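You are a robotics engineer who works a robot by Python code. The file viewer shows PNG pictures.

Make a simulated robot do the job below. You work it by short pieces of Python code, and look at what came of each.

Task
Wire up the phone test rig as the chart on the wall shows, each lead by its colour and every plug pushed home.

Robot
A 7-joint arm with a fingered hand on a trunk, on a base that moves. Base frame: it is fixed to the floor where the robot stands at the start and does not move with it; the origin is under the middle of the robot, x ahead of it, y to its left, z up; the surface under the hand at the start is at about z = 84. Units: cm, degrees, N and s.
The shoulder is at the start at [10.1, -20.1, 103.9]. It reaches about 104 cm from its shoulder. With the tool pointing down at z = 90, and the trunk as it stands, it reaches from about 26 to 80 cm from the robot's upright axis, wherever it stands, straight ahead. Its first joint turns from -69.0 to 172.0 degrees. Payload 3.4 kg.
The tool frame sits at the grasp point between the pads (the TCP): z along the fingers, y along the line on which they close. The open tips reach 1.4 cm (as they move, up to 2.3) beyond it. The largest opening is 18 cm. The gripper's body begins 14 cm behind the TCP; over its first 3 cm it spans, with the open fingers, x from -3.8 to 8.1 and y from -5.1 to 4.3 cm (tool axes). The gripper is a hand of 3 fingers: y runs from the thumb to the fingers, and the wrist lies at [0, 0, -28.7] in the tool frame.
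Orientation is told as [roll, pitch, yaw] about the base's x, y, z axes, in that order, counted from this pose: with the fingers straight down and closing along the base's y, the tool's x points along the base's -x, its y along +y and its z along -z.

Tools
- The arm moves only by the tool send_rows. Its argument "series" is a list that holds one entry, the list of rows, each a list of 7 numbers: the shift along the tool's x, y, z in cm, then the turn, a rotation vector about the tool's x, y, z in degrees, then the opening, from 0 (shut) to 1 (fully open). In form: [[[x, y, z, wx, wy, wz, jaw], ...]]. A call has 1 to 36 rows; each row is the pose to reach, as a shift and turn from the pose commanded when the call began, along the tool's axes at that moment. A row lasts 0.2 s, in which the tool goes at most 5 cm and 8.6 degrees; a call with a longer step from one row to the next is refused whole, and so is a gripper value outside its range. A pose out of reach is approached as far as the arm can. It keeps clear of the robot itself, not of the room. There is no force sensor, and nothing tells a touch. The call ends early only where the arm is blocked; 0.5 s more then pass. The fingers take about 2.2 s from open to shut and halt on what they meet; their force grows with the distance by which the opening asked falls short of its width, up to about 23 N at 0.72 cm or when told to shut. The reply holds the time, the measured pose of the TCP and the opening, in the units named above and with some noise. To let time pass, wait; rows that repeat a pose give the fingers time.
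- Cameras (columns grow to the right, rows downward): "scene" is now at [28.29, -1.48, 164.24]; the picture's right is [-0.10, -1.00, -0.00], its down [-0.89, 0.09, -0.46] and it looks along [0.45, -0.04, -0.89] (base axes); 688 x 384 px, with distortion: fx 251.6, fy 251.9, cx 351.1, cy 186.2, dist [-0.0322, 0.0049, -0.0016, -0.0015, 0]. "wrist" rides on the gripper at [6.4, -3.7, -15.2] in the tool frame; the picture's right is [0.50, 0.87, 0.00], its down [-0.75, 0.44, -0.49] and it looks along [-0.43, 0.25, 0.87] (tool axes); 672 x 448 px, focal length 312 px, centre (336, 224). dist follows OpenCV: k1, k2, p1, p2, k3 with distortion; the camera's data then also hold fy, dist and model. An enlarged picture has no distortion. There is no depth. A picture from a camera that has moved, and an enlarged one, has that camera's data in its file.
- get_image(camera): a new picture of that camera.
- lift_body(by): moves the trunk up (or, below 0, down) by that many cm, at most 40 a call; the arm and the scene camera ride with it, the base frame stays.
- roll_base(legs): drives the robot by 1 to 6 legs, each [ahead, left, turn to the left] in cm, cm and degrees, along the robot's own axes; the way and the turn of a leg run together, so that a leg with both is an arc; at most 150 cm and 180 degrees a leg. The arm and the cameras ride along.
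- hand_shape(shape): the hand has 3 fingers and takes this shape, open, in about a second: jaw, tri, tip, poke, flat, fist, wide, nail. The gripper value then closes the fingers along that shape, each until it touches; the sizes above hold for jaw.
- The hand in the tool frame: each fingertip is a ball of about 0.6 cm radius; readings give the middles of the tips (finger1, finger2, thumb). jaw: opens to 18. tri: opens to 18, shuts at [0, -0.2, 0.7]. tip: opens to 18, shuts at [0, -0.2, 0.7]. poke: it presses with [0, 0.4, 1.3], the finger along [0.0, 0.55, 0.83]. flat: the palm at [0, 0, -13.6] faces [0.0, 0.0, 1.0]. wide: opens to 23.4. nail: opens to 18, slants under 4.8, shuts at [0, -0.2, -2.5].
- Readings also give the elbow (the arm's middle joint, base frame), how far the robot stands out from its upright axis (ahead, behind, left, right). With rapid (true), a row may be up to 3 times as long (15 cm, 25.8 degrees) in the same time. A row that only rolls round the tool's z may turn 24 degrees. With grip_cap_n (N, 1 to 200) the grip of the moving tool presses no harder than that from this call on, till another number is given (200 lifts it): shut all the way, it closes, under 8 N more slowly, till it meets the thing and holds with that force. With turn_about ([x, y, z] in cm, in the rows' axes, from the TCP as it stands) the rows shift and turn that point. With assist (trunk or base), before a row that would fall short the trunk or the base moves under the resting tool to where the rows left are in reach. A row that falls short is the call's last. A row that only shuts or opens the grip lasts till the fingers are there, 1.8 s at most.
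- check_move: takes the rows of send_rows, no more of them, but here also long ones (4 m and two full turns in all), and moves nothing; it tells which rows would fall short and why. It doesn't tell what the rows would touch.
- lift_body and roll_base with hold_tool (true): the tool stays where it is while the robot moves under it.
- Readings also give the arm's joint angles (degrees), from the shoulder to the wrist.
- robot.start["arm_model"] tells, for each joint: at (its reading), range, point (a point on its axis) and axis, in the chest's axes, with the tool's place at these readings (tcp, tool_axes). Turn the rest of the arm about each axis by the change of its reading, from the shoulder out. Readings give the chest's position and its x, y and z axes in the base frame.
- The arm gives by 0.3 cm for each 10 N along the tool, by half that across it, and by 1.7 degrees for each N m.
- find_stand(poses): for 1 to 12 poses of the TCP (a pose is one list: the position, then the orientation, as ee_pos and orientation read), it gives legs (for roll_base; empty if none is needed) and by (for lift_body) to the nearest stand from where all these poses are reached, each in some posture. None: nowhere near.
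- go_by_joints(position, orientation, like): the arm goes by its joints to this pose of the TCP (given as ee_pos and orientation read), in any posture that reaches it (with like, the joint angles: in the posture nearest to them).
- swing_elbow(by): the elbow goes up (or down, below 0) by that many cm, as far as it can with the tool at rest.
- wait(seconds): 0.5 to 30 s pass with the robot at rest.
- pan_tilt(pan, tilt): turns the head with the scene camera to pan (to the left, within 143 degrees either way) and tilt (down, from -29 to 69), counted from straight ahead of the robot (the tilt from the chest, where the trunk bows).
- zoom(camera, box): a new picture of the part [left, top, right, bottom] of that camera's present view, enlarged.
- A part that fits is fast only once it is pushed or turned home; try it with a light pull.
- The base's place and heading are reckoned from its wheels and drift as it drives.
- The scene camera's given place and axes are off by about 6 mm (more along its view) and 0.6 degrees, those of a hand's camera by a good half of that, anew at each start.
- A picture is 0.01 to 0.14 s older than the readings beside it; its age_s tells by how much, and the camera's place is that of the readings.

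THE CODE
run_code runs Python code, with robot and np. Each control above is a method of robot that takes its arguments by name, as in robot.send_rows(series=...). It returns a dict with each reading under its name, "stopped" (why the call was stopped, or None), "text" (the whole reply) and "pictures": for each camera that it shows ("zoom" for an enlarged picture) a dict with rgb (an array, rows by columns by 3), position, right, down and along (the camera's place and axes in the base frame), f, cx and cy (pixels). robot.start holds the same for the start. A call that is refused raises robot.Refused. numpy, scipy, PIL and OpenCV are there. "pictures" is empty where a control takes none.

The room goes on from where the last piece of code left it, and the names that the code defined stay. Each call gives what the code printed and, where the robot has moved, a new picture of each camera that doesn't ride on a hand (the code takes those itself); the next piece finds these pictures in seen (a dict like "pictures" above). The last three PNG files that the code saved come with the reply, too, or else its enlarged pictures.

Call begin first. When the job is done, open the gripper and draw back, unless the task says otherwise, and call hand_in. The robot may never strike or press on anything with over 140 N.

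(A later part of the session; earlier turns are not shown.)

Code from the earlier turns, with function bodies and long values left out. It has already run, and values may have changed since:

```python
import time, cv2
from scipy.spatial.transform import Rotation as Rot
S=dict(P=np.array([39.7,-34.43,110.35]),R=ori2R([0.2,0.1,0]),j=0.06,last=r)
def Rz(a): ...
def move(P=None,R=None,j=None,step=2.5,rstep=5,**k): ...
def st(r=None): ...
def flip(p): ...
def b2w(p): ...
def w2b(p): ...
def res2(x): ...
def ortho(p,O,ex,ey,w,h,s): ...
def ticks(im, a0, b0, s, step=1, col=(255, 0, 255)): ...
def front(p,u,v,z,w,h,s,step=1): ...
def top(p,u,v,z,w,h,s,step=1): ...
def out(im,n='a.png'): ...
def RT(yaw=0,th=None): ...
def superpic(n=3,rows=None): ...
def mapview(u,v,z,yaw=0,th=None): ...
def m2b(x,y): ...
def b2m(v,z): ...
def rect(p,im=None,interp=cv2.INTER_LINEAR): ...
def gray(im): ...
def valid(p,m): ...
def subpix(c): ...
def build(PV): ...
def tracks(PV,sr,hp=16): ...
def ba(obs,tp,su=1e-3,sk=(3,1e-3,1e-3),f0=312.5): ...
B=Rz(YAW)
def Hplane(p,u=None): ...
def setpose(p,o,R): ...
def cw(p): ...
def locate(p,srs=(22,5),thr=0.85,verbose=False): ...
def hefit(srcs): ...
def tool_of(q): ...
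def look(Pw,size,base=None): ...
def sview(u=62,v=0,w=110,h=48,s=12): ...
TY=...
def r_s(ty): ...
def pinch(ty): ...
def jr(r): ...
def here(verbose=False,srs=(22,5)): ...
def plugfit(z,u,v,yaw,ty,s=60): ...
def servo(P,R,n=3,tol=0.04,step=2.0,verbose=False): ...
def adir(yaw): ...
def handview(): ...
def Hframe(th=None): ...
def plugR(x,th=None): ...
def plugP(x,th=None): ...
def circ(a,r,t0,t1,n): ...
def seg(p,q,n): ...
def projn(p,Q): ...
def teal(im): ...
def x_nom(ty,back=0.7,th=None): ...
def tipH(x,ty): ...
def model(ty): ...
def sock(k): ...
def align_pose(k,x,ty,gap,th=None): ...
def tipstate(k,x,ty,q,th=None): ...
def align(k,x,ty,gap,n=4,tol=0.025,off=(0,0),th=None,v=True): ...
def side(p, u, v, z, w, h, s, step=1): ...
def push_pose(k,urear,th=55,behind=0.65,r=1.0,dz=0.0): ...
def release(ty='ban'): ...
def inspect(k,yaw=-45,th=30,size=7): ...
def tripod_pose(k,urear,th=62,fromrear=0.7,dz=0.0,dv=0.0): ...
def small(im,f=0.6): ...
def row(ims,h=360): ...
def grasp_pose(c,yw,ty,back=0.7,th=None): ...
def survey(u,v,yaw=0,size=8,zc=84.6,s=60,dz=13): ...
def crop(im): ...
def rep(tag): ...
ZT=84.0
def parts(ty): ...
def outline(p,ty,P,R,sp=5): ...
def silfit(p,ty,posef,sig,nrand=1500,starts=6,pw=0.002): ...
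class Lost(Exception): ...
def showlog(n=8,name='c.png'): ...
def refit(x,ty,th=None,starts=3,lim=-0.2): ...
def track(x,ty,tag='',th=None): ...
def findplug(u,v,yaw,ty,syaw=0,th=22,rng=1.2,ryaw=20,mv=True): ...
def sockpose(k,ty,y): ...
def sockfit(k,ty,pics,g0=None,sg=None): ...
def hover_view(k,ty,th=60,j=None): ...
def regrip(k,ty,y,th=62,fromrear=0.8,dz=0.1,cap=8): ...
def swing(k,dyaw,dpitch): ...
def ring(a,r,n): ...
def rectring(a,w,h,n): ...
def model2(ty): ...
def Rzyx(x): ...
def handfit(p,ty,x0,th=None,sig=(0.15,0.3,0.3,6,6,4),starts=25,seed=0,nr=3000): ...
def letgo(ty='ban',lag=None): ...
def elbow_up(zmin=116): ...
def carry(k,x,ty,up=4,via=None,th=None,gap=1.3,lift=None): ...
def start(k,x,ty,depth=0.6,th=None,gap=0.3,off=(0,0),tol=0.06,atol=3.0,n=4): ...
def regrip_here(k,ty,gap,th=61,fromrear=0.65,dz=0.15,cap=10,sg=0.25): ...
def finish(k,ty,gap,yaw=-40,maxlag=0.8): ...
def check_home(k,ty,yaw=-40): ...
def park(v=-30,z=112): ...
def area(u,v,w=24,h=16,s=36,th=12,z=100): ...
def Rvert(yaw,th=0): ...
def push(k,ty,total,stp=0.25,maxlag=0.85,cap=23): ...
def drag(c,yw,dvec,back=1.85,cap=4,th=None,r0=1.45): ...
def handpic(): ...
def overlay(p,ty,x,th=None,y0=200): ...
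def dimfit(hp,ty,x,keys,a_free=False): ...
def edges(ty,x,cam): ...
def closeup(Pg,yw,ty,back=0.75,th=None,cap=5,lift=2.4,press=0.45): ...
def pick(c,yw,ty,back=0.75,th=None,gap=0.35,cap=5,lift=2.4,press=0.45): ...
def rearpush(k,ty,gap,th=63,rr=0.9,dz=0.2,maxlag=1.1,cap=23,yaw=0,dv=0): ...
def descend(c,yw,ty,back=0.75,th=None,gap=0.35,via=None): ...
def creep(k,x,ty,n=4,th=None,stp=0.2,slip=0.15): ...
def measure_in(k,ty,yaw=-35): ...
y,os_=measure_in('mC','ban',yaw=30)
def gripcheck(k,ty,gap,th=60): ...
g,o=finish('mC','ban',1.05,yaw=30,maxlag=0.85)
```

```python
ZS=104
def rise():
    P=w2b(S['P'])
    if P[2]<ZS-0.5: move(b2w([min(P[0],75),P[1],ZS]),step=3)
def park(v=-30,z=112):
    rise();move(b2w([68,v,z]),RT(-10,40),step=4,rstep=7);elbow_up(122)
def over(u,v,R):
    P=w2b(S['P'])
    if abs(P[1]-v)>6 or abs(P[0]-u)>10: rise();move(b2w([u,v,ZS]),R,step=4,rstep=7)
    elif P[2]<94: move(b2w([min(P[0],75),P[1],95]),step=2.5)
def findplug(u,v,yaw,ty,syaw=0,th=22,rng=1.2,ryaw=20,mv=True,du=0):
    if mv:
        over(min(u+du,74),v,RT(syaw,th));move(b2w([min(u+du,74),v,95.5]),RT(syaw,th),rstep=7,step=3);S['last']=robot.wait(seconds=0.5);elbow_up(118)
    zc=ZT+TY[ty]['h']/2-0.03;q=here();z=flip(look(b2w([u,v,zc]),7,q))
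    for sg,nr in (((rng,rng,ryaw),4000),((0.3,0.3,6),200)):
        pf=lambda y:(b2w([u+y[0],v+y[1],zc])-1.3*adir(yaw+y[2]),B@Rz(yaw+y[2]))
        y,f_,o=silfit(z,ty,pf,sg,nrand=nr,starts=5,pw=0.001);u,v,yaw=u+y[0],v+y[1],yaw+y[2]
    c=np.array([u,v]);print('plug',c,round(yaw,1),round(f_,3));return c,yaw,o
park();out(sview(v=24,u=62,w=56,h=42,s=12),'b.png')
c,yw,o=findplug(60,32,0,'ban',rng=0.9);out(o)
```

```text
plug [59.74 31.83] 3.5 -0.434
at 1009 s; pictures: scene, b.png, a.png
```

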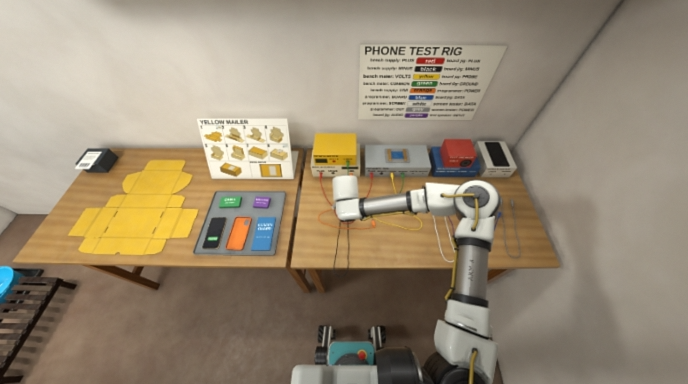

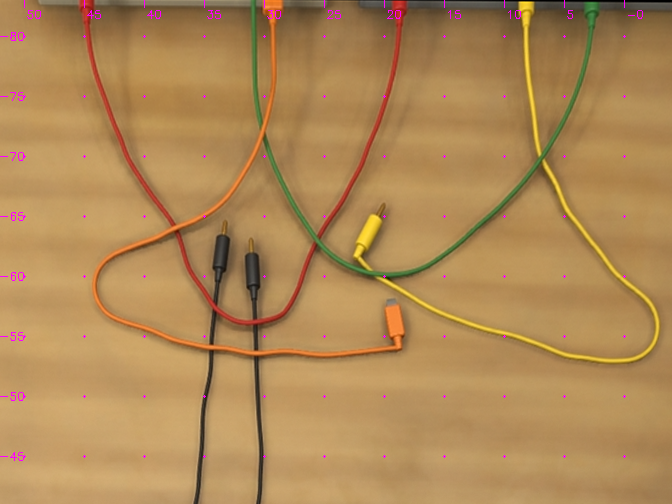

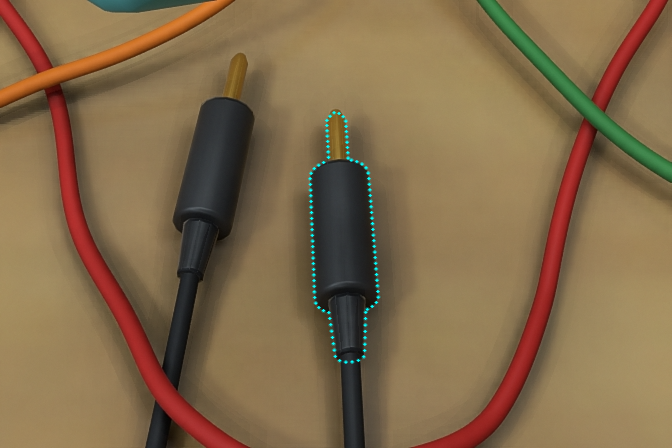

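```python
x,o=pick(c,yw,'ban',lift=2.6);ims0=[o]
move(b2w([61,36,90.5]),step=1.0);x=track(x,'ban','a')
move(b2w([66,40,91]),RT(0),step=1.2);x=track(x,'ban','b')
x=carry('sM',x,'ban',up=3);out(row([o,overlay(handpic(),'ban',x)],400));showlog(7)
```

```text
open [-0.   -0.   -0.04 -0.11  0.28] -0.471
closed [ 0.08 -0.02 -0.18] [[0.91, 0.86, 0.64], [-0.6, 0.22, 0.57], [0.0, -0.97, 0.59]] 1.2
lifted 1023.1 x [-0.48  0.14 -1.06 -1.64  0.12] -0.245 [[0.91, 0.86, 0.64], [-0.5, 0.25, 0.4], [-0.02, -1.09, 0.69]] 1.12
a 1025.5 [ 0.11 -1.15 -1.24  2.03] -0.231 [[0.77, 0.65, 0.64], [-0.44, 0.26, 0.46], [-0.02, -1.09, 0.69]] 1.07
b 1028.8 [ 0.07 -1.28 -0.17  4.78] -0.213 [[0.96, 0.73, 0.69], [-0.41, 0.24, 0.53], [-0.02, -1.09, 0.69]] 1.04
Traceback (most recent call last):
  File "code119", line 5, in <module>
    x=carry('sM',x,'ban',up=3);out(row([o,overlay(handpic(),'ban',x)],400));showlog(7)
  File "code86", line 5, in carry
    run_poses(rows_to(way,1.2,4,S['P'],S['R'],S['j']));x=track(x,ty,'over',th)
                                                         ~~~~~^^^^^^^^^^^^^^^^
  File "code69", line 41, in track
    r=S['last'];x,hp,f_=refit(x,ty,th);print(tag,r['clock'],x[1:],round(f_,3),r['fingertips'],r['gripper_width']);return x
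                        ~~~~~^^^^^^^^^
  File "code69", line 26, in refit
    if res[0][0]>lim: out(overlay(hp,ty,x2,th));showlog();raise Lost(str((res[0][0],x2)))
                                                          ^^^^^^^^^^^^^^^^^^^^^^^^^^^^^^^
Lost: (np.float64(-0.11830744916498231), array([-0.48,  0.19, -1.28, -6.78,  5.81]))
at 1032 s; pictures: scene, a.png, c.png
```

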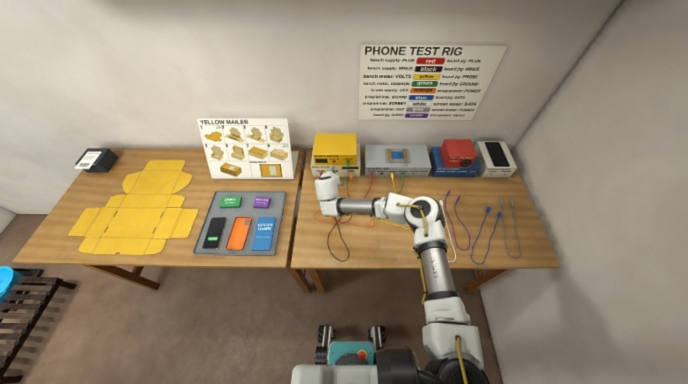

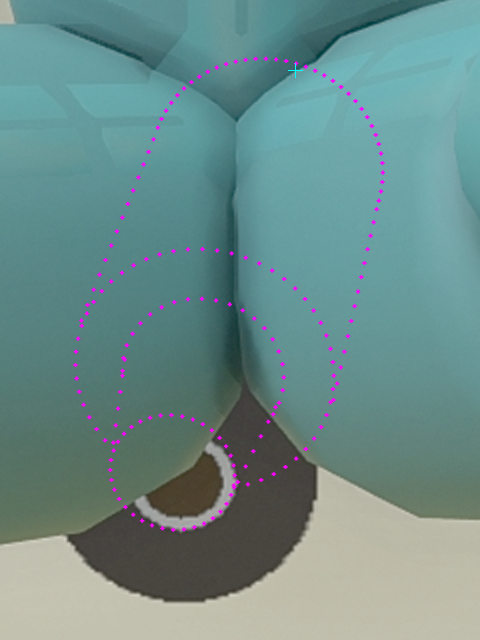

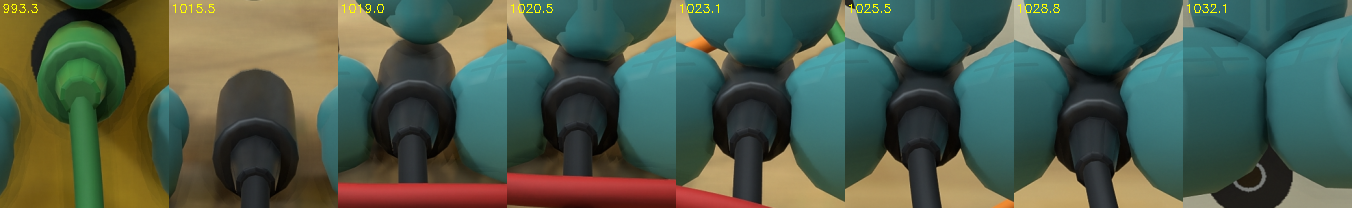

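```python
move(S['P']+b2w([-2,1,2]),j=jr(1.8));park();out(sview(v=28,u=60,w=56,h=48,s=12),'b.png')
```

```text
at 1039 s; pictures: scene, b.png
```

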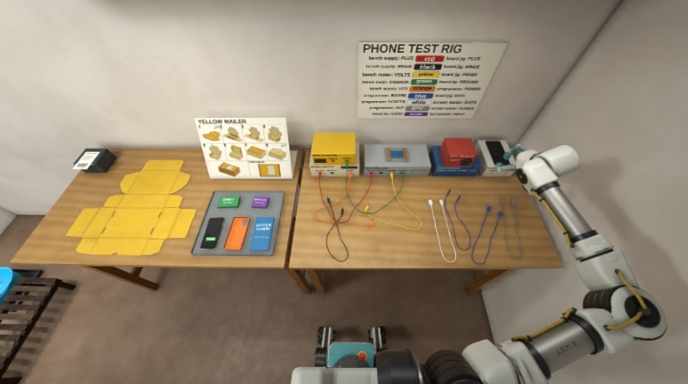

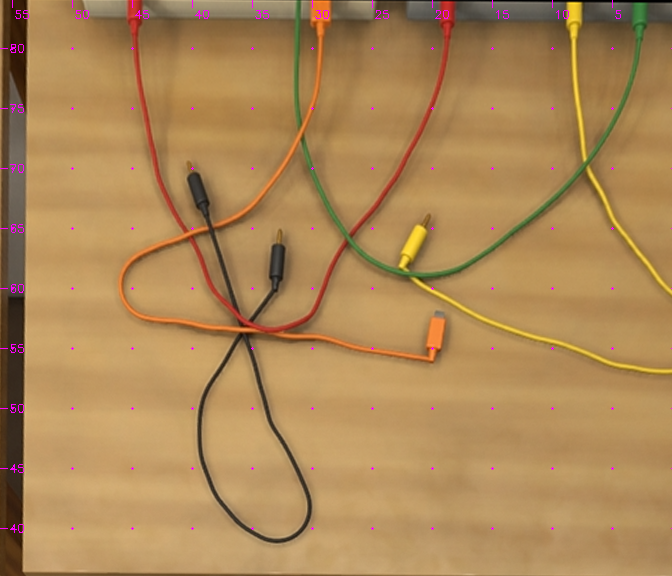

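```python
c,yw,o=findplug(67.8,40.3,20,'ban');out(o)
```

```text
plug [67.32 40.38] 19.7 -0.432
at 1045 s; pictures: scene, a.png
```

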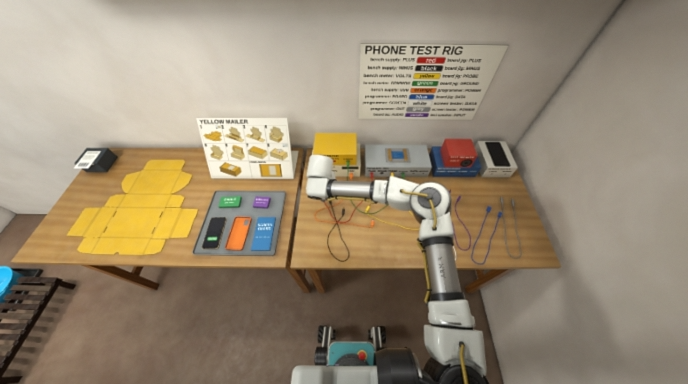

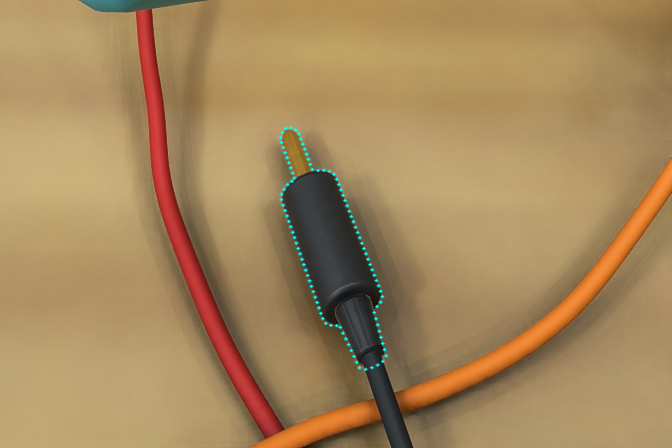

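```python
TH=45
def sink(x,ty): return x[2]+0.6*np.sin(np.radians(x[4]))-(Hframe().T@pinch(ty))[2]
def setdown(ty):
    P=w2b(S['P']);move(b2w([min(P[0],76),P[1],85.95]),step=1.0);move(j=jr(r_s(ty)+0.5));move(S['P']+[0,0,4],step=1.2);showlog();raise Lost('set down at %s'%P)
def carry(k,x,ty,way=(),up=1.0,gap=1.3,lim=-0.3):
    P,R=align_pose(k,x,ty,gap);Pb=w2b(P)
    for w_ in list(way)+[[Pb[0]-0.2,Pb[1],Pb[2]+up]]:
        move(b2w(w_),R,step=1.2,rstep=4);x=track(x,ty,'%s sink %.2f'%(np.round(w_),sink(x,ty)))
        if sink(x,ty)<lim: setdown(ty)
    P,R=align_pose(k,x,ty,gap);move(P,R,step=1.0);return x
x,o=pick(c,yw,'ban',lift=2.2);print('sink',sink(x,'ban'))
x=carry('sM',x,'ban',way=[(72,40,88)]);x,d,ims=start('sM',x,'ban',depth=0.62);out(row([o]+ims,340));showlog(8)
```

```text
open [-0.    0.04  0.13 -0.49 -2.62] -0.366
closed [ 0.12 -0.1  -0.11] [[1.0, 0.68, 0.55], [-0.78, 0.38, 0.62], [-0.04, -1.06, 0.59]] 1.44
lifted 1059.4 x [-0.57  0.08 -0.92  0.04 -6.24] -0.251 [[1.07, 0.67, 0.69], [-0.66, 0.44, 0.57], [0.01, -1.24, 0.64]] 1.39
sink -0.006447874424372668
[72 40 88] sink -0.01 1061.1 [ 0.07 -0.92  0.65 -6.26] -0.243 [[1.07, 0.67, 0.69], [-0.74, 0.24, 0.53], [-0.04, -1.14, 0.63]] 1.37
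[77. 39. 89.] sink -0.01 1062.6 [ 0.07 -0.88  1.01 -7.57] -0.224 [[1.07, 0.67, 0.69], [-0.69, 0.28, 0.65], [-0.04, -1.14, 0.63]] 1.39
al 1063.5 [-1.51 -0.27  0.06] [ 0.61 -0.19 -0.16] [ 0.04 -0.9   1.57 -7.68] -0.21
al 1064.5 [-0.37 -0.09 -0.09] [ 0.57 -0.79 -0.19] [ 0.03 -0.88  1.53 -8.38] -0.21
al 1064.9 [-0.26  0.05 -0.  ] [ 0.72  0.44 -0.17] [ 0.04 -0.9   1.66 -7.14] -0.23
 d 0.07 tip [-0.02  0.01] ang [ 0.87  0.47 -0.18] x [ 0.03 -0.91  1.84 -7.15] -0.22
 d 0.46 tip [0.03 0.08] ang [ 0.64  0.99 -0.19] x [ 0.02 -0.96  1.57 -6.58] lag [ 0.11 -0.03 -0.11] -0.22
at 1067 s; pictures: scene, a.png, c.png
```

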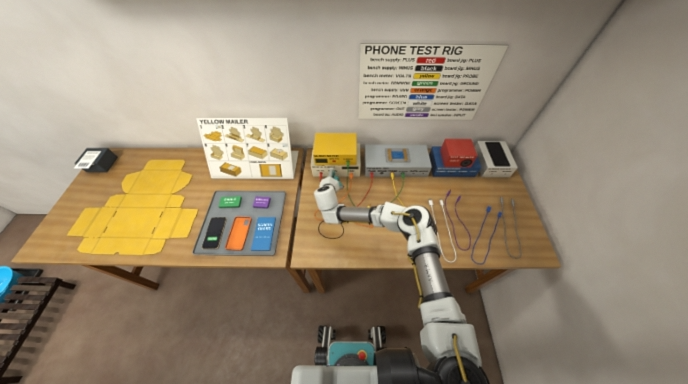

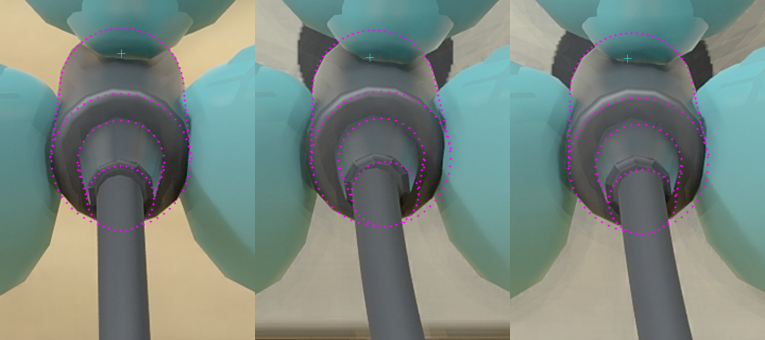

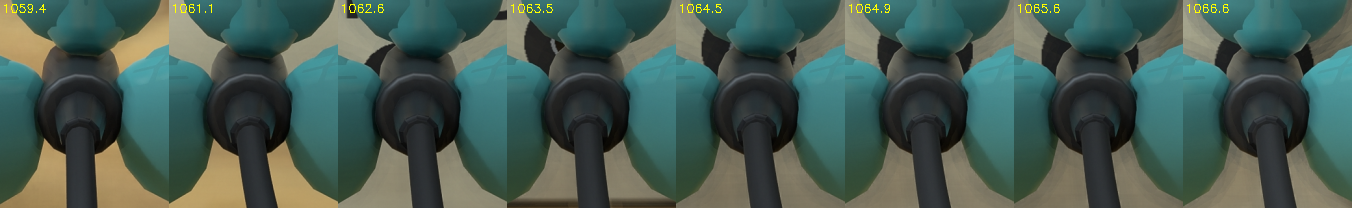

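```python
def creep(k,x,ty,n=4,th=None,stp=0.2,slip=0.12):
    q=here();P0=tool_of(q)[0];C0=S['P'].copy();z0=x[2]
    for i in range(n):
        r=move(S['P']+b2w([stp,0,-0.02]),step=0.3);q=here();d=w2b(tool_of(q)[0]-P0);lag=w2b(S['P']-C0)-d;x,hp,f_=refit(x,ty,th,lim=0);print(' adv',d,'lag',round(lag[0],2),x[1:],round(f_,2),r['fingertips'])
        if lag[0]>0.35 or x[2]<z0-slip or f_>-0.16: break
    return x
x=creep('sM',x,'ban',n=3);showlog(4)
```

```text
adv [ 0.17  0.04 -0.03] lag 0.03 [ 0.02 -0.98  1.   -6.13] -0.24 [[1.07, 0.62, 0.64], [-0.6, 0.18, 0.51], [0.02, -1.24, 0.7]]
 adv [ 0.46  0.06 -0.09] lag -0.06 [-0.01 -1.01  1.4  -5.25] -0.22 [[1.07, 0.62, 0.64], [-0.6, 0.18, 0.51], [0.02, -1.24, 0.7]]
 adv [ 0.56  0.11 -0.09] lag 0.04 [ 0.02 -1.01 -0.02 -5.66] -0.22 [[1.07, 0.62, 0.64], [-0.6, 0.18, 0.51], [0.02, -1.24, 0.7]]
at 1069 s; pictures: scene, c.png
```

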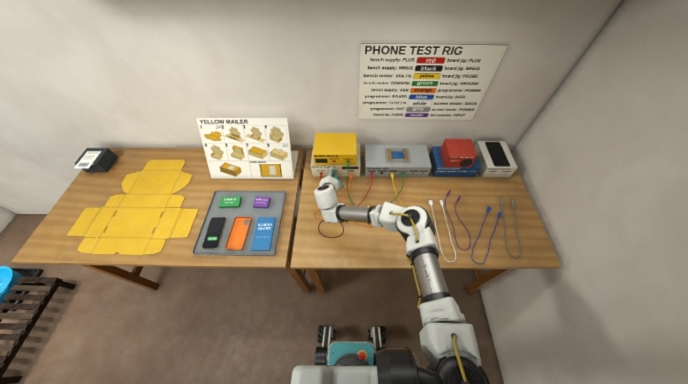

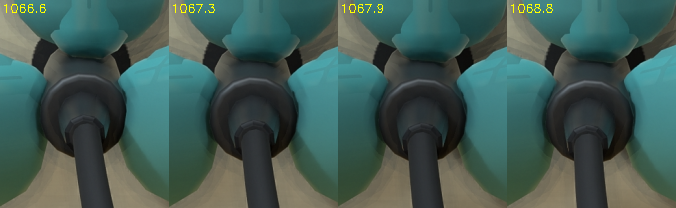

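```python
move(j=jr(1.8));move(S['P']+b2w([-0.4,0,1.0]),step=0.4);move(S['P']+b2w([-1,1,3]),step=1.2)
y,os_=measure_in('sM','ban',yaw=-30);out(row(os_,340));st()
```

```text
in socket: gap,yaw,pitch [ 0.58 -1.15  1.08] -0.525
P [81.92 30.47 90.07] err [-0.25 -0.36  0.02] rerr [ 0.24  0.16 -0.23] w 2.35 elbow [38.82, 5.04, 118.49] q [86.2, 4.7, -122.3, 76.5, 20.6, -61.0, 53.9]
at 1080 s; pictures: scene, a.png
```

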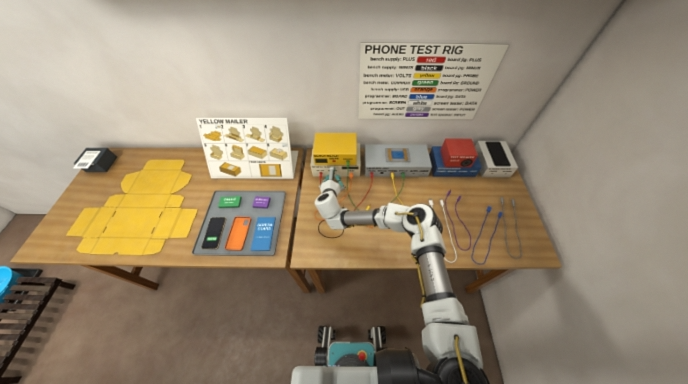

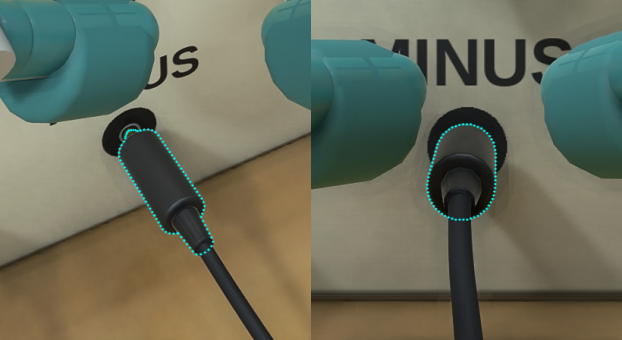

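```python
P_,R_,q=regrip('sM','ban',[y[0],0,0],th=62,fromrear=0.6,dz=0.15,cap=12)
g,o=finish('sM','ban',y[0],yaw=-30,maxlag=0.85);out(o);park();out(sview(v=24,u=62,w=60,h=44,s=12),'b.png')
```

```text
regrip [ 0.03 -0.05 -0.03] [[0.84, 0.6, 0.68], [-0.93, 0.64, 0.52], [0.06, -0.86, 0.66]] 0.84
push adv,lag [(0.05, 0.2), (0.07, 0.43), (0.14, 0.61), (0.22, 0.78), (0.71, 0.54), (0.78, 0.72)] side [0.11 0.06] [[0.94, 0.37, 0.68], [-0.76, 0.41, 0.52], [-0.02, -0.89, 0.6]]
sM gap -0.09 0.37
at 1105 s; pictures: scene, a.png, b.png
```

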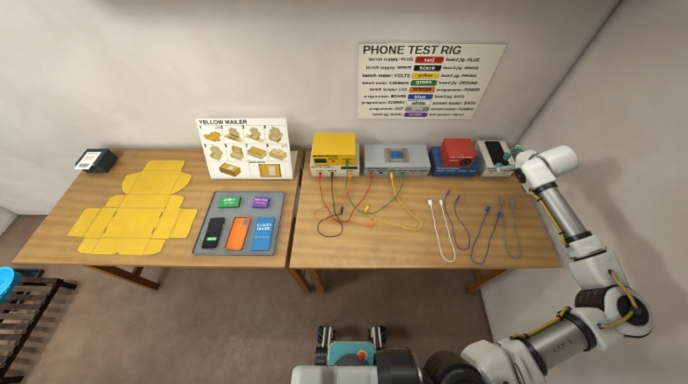

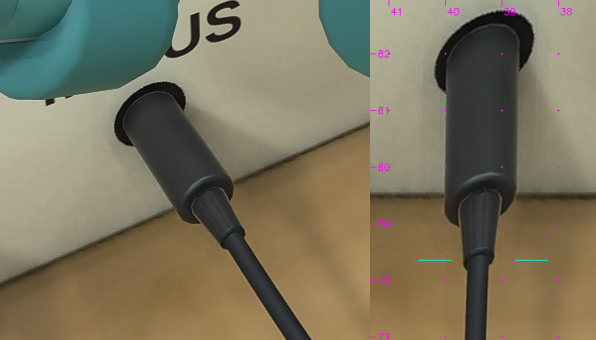

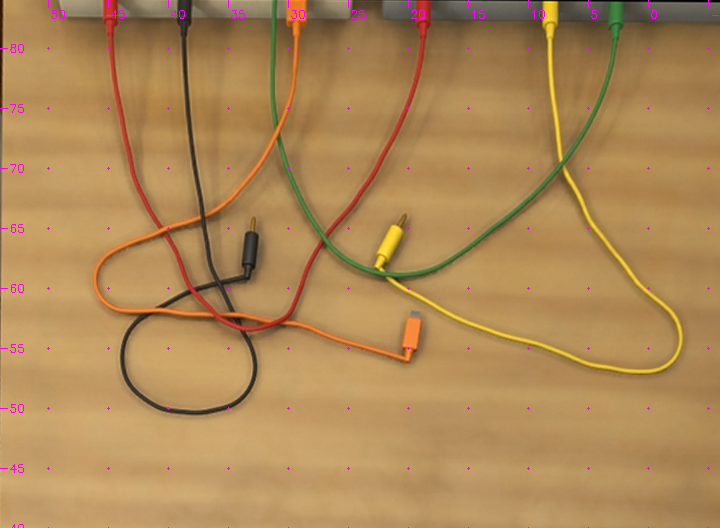

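```python
c,yw,o=findplug(63.2,22.2,-28,'ban');out(o)
```

```text
plug [63.12 22.5 ] -27.4 -0.496
at 1111 s; pictures: scene, a.png
```

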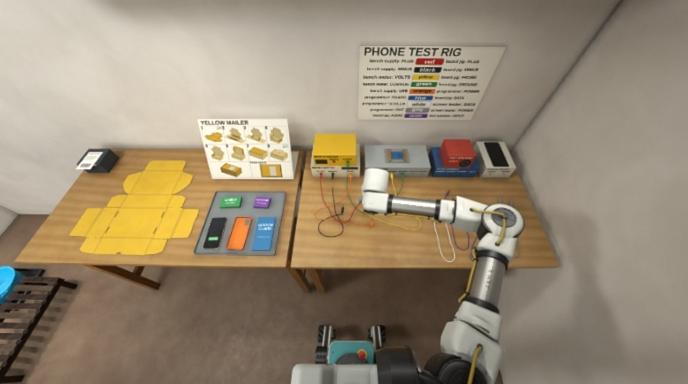

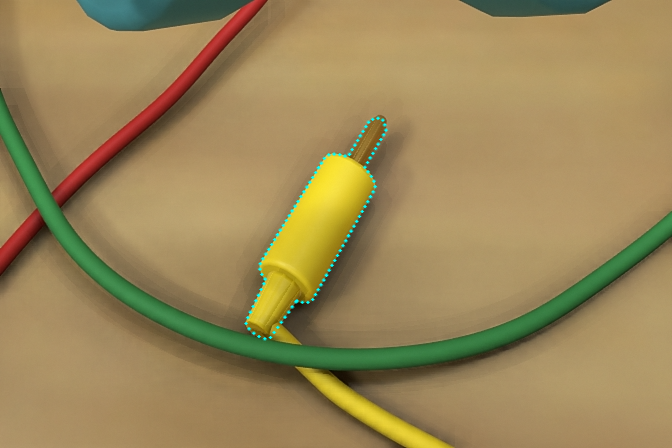

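```python
x,o=pick(c,yw,'ban',lift=2.0);print('sink',sink(x,'ban'))
move(b2w([69,21,88]),step=1.0);x=track(x,'ban','fwd %.2f'%sink(x,'ban'))
if sink(x,'ban')<-0.25: setdown('ban')
x=carry('mV',x,'ban',way=[(70,25,96),(73,33,100.5),(76,40,100)],lim=-0.45)
x,d,ims=start('mV',x,'ban',depth=0.62);out(row([o]+ims,340));showlog(8)
```

```text
open [-0.   -0.04 -0.02  0.35  0.14] -0.366
closed [ 0.01 -0.06 -0.15] [[0.93, 0.78, 0.62], [-0.65, 0.41, 0.54], [-0.01, -1.03, 0.56]] 1.23
lifted 1126.1 x [-0.53  0.17 -1.09 -4.   -3.78] -0.265 [[0.93, 0.78, 0.62], [-0.48, 0.34, 0.57], [0.05, -1.02, 0.73]] 1.14
sink -0.14921754753822813
fwd -0.15 1128.0 [ 0.17 -1.09 -4.19 -4.39] -0.258 [[0.93, 0.78, 0.62], [-0.48, 0.34, 0.57], [0.05, -1.02, 0.73]] 1.14
[70 25 96] sink -0.15 1130.1 [ 0.17 -1.1  -4.37 -4.6 ] -0.269 [[0.93, 0.78, 0.62], [-0.48, 0.34, 0.57], [0.05, -1.02, 0.73]] 1.11
[ 73.  33. 100.] sink -0.16 1132.4 [ 0.17 -1.12 -3.67 -2.53] -0.259 [[0.93, 0.78, 0.62], [-0.48, 0.34, 0.57], [0.05, -1.02, 0.73]] 1.16
[ 76  40 100] sink -0.16 1134.5 [ 0.17 -1.11 -3.44 -3.36] -0.274 [[0.93, 0.78, 0.62], [-0.48, 0.34, 0.57], [0.05, -1.0, 0.71]] 1.12
[77. 38. 98.] sink -0.17 1135.6 [ 0.18 -1.11 -4.7  -4.91] -0.274 [[0.93, 0.78, 0.62], [-0.48, 0.34, 0.57], [0.05, -1.0, 0.71]] 1.12
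al 1136.2 [-1.45 -0.41 -0.05] [-0.13 -0.25 -0.11] [ 0.18 -1.11 -4.74 -5.07] -0.27
al 1137.1 [-0.43  0.09  0.04] [ 0.22  0.17 -0.11] [ 0.17 -1.11 -4.47 -4.63] -0.27
al 1137.9 [-0.21 -0.09 -0.01] [-0.27 -0.01 -0.05] [ 0.17 -1.1  -4.92 -4.86] -0.27
al 1138.5 [-0.34 -0.01  0.02] [-0.29  0.06 -0.04] [ 0.17 -1.11 -4.94 -4.88] -0.26
 d 0.07 tip [-0.04 -0.02] ang [-0.2  -0.14 -0.11] x [ 0.17 -1.1  -4.81 -4.97] -0.26
 d 0.46 tip [ 0.08 -0.09] ang [-1.92 -0.46  0.09] x [ 0.23 -1.21 -6.55 -5.24] lag [ 0.11 -0.11 -0.03] -0.28
at 1140 s; pictures: scene, a.png, c.png
```

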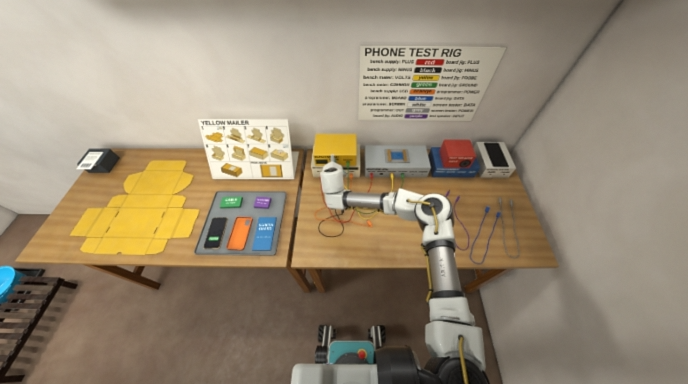

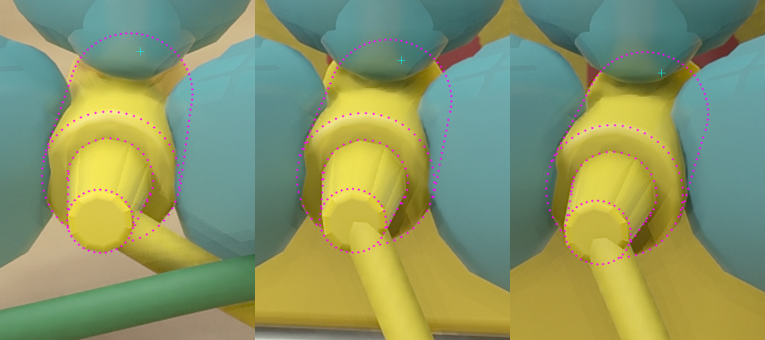

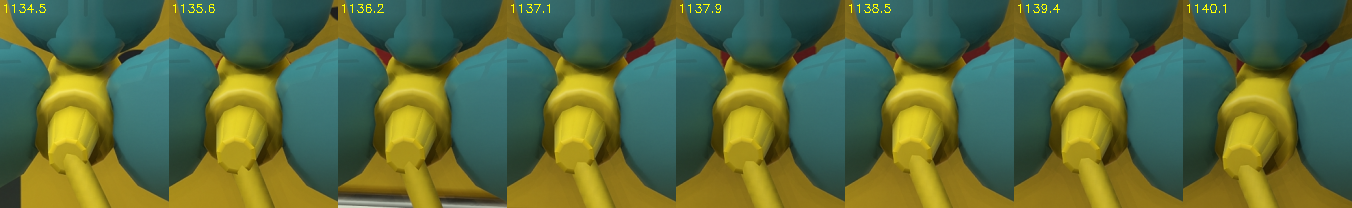

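```python
move(S['P']+b2w([0.25,0,-0.05]),step=0.3);handpic();S['last']=robot.wait(seconds=0.5);hp=handpic();showlog(3);out(hp['rgb'][40:420,136:536])
```

```text
at 1141 s; pictures: scene, c.png, a.png
```

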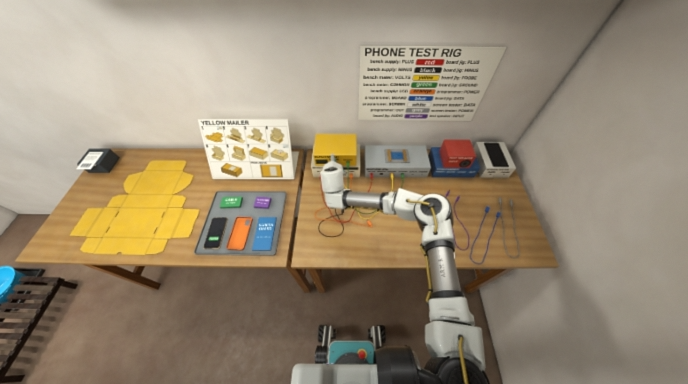

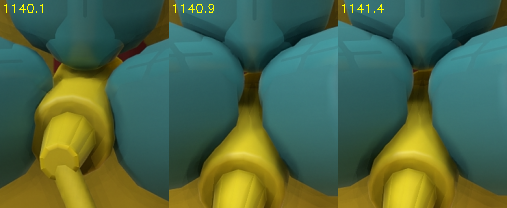

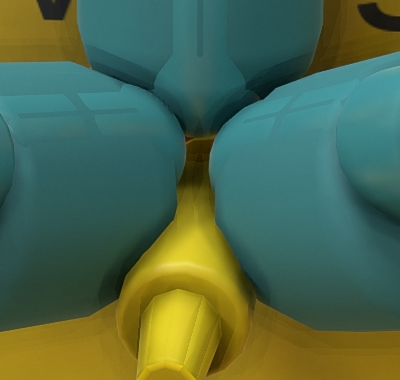

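```python
move(S['P']+b2w([-0.2,0,0.3]),j=jr(1.8),step=0.4);move(S['P']+b2w([-1,0,3]),step=1.2)
y,os_=measure_in('mV','ban',yaw=-30);out(row(os_,340))
```

```text
in socket: gap,yaw,pitch [ 1.1  -1.51  7.07] -0.47
at 1149 s; pictures: scene, a.png
```

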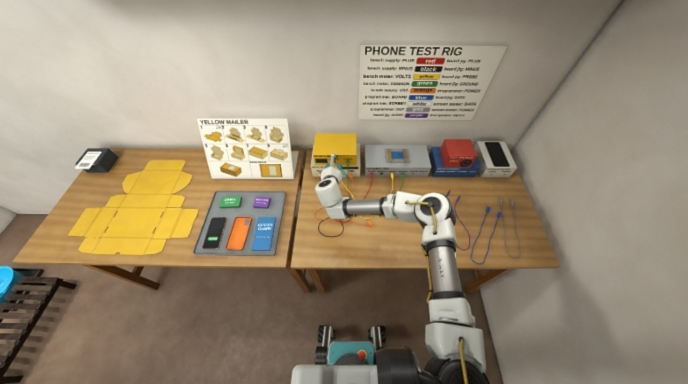

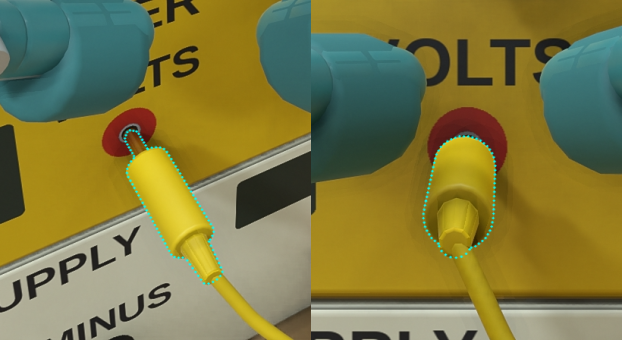

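```python
P_,R_,q=regrip('mV','ban',y,th=62,fromrear=0.65,dz=0.2,cap=8);swing('mV',y[1],y[2]*0.6);move(S['P']+b2w([0.1,0,0.15]),step=0.3);handpic();showlog(4)
g,o=finish('mV','ban',1.0,yaw=-30,maxlag=0.85);out(o)
```

```text
regrip [-0.01 -0.    0.06] [[0.89, 0.64, 0.68], [-0.9, 0.46, 0.75], [0.01, -1.0, 0.73]] 1.03
push adv,lag [(0.07, 0.18), (0.35, 0.15), (0.53, 0.22), (0.59, 0.41), (0.69, 0.56), (0.85, 0.65), (1.26, 0.49), (1.3, 0.7)] side [0.09 0.02] [[0.99, 0.44, 0.62], [-0.7, 0.33, 0.45], [0.0, -1.1, 0.56]]
mV gap -0.01 0.48
at 1172 s; pictures: scene, c.png, a.png
```

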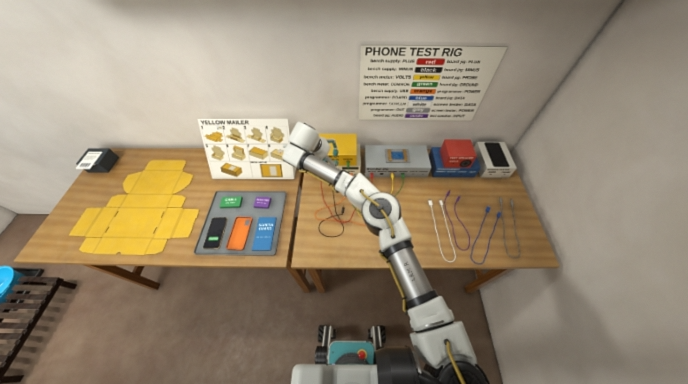

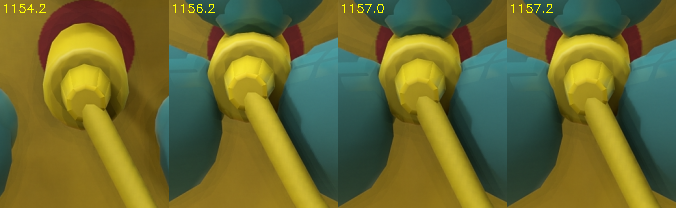

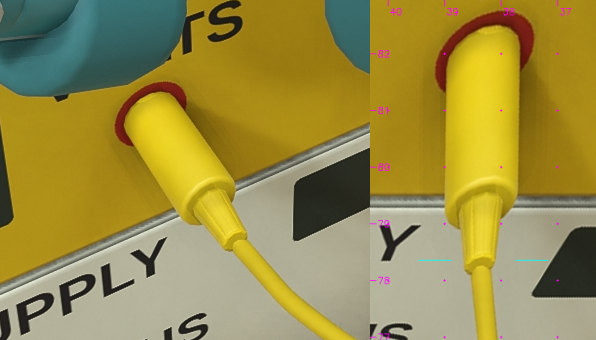

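```python
park();out(sview(v=24,u=62,w=60,h=44,s=12),'b.png')
c,yw,o=findplug(62.3,33.8,-5,'ban',du=-1);out(o)
```

```text
plug [62.46 34.02] -5.7 -0.448
at 1183 s; pictures: scene, b.png, a.png
```

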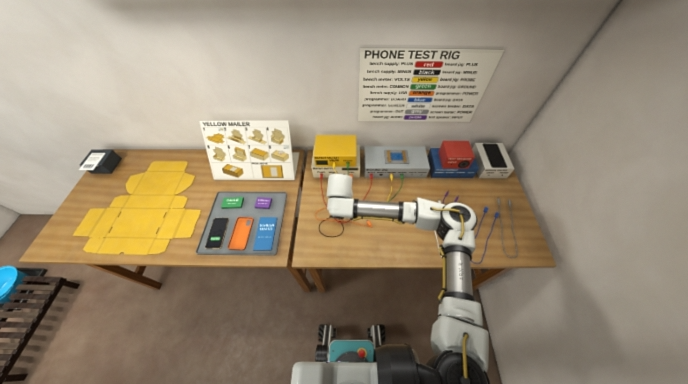

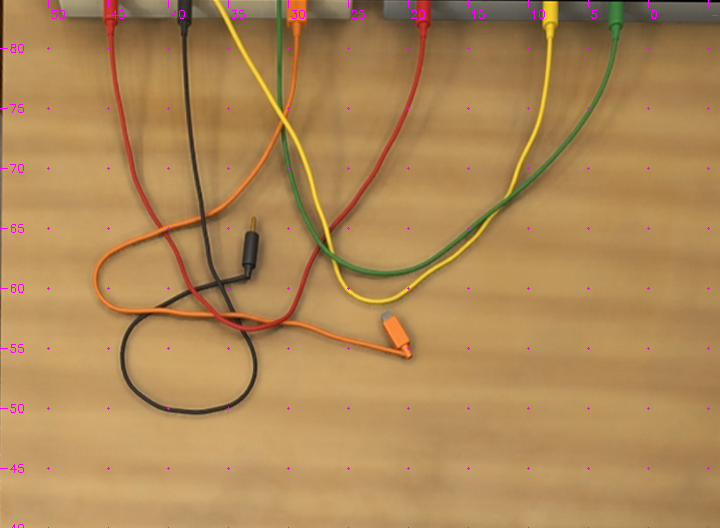

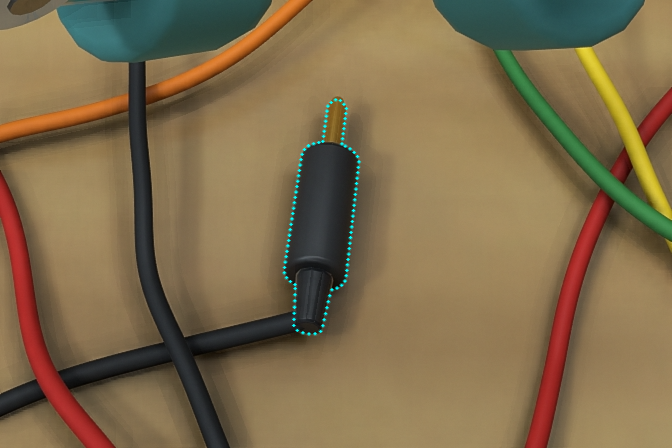

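```python
x,o=pick(c,yw,'ban',lift=2.4);print('sink',sink(x,'ban'))
x=carry('jM',x,'ban',way=[(61,31,90.5),(62,22,91),(66,15,90.5),(73,13,90)],lim=-0.3)
x,d,ims=start('jM',x,'ban',depth=0.62);out(row([o]+ims,340));showlog(8)
```

```text
open [-0.   -0.    0.07  0.17  0.22] -0.431
closed [-0.02 -0.08 -0.13] [[0.89, 0.78, 0.76], [-0.66, 0.32, 0.53], [-0.03, -0.99, 0.54]] 1.27
lifted 1197.5 x [-0.47  0.14 -1.    2.56 -4.25] -0.218 [[0.89, 0.78, 0.76], [-0.59, 0.29, 0.52], [0.04, -0.99, 0.66]] 1.13
sink -0.059543252518086454
[61. 31. 90.] sink -0.06 1198.8 [ 0.13 -0.99  2.29 -4.39] -0.222 [[0.89, 0.78, 0.76], [-0.59, 0.29, 0.52], [0.04, -0.99, 0.66]] 1.13
[62 22 91] sink -0.06 1200.9 [ 0.14 -0.99  2.12 -4.5 ] -0.227 [[0.89, 0.78, 0.76], [-0.59, 0.29, 0.52], [0.04, -0.99, 0.66]] 1.12
[66. 15. 90.] sink -0.06 1202.8 [ 0.13 -1.01  2.22 -4.56] -0.226 [[0.89, 0.78, 0.76], [-0.59, 0.29, 0.52], [0.04, -0.99, 0.66]] 1.12
[73 13 90] sink -0.08 1204.7 [ 0.13 -1.02  2.44 -5.38] -0.214 [[0.89, 0.78, 0.76], [-0.59, 0.29, 0.52], [0.04, -0.99, 0.66]] 1.12
[77. 15. 89.] sink -0.10 1205.9 [ 0.13 -1.02  2.51 -5.04] -0.211 [[0.89, 0.78, 0.76], [-0.59, 0.29, 0.52], [0.04, -0.99, 0.66]] 1.12
al 1206.7 [-1.64 -0.3  -0.16] [-1.   -1.6   0.15] [ 0.15 -1.    1.39 -6.52] -0.2
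al 1208.0 [-0.29 -0.22  0.14] [-4.83 -0.71  0.56] [ 0.21 -1.   -2.6  -5.64] -0.22
al 1209.1 [-0.32 -0.29 -0.04] [-3.05 -0.71  0.33] [ 0.16 -0.99 -5.35 -6.53] -0.21
al 1210.1 [-0.29  0.01 -0.22] [ 0.71 -1.84 -0.14] [ 0.17 -0.99 -4.34 -8.17] -0.2
al 1210.7 [-0.3   0.08  0.16] [-0.04  1.36 -0.03] [ 0.16 -0.99 -4.74 -6.81] -0.2
 d -0.1 tip [-0.19  0.03] ang [-2.23  0.73  0.27] x [ 0.17 -0.99 -6.87 -7.58] -0.21
 d 0.57 tip [-0.42 -0.42] ang [-6.15 -3.74  0.93] x [  0.06  -1.04 -10.98 -11.87] lag [ 0.17 -0.01  0.03] -0.14
at 1212 s; pictures: scene, a.png, c.png
```

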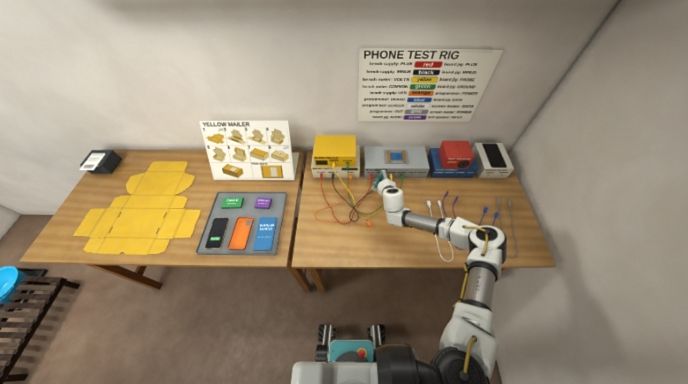

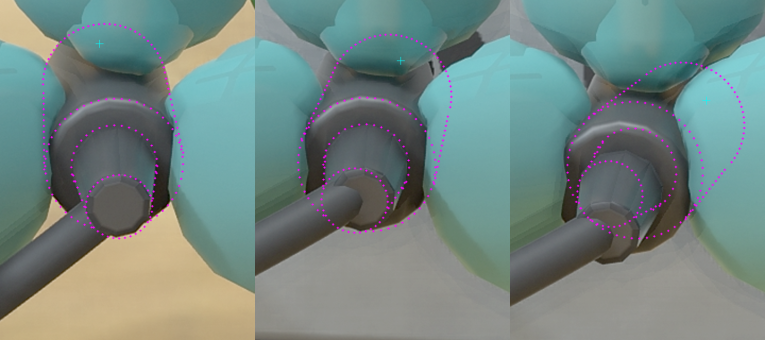

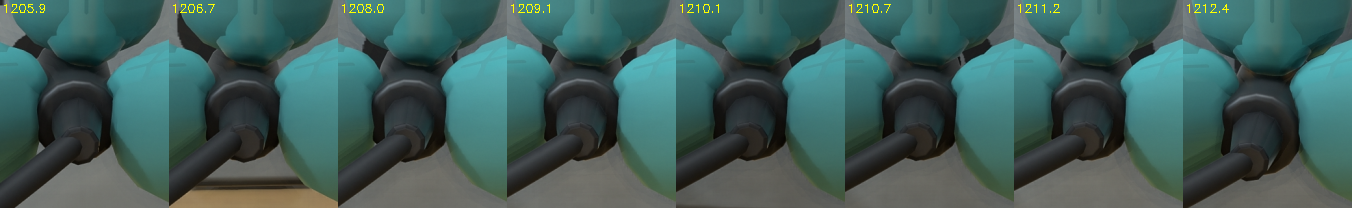

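```python
hp=handpic();q=here();P,R=tool_of(q);sk=projn(hp,(R.T@(sock('jM')-P))[None])[0];print(sk,S['last']['fingertips'])
g=cv2.createCLAHE(4,(4,4)).apply(cv2.cvtColor(hp['rgb'],cv2.COLOR_RGB2GRAY));im=cv2.resize(np.dstack([g]*3),None,fx=2,fy=2,interpolation=cv2.INTER_CUBIC)
cv2.drawMarker(im,tuple((sk*2).astype(int)),(255,0,0),cv2.MARKER_CROSS,20,1);out(im[200:840,432:912])
```

```text
[359.56 165.77] [[0.87, 0.79, 0.65], [-0.48, 0.19, 0.43], [-0.1, -1.06, 0.7]]
at 1212 s; pictures: a.png
```

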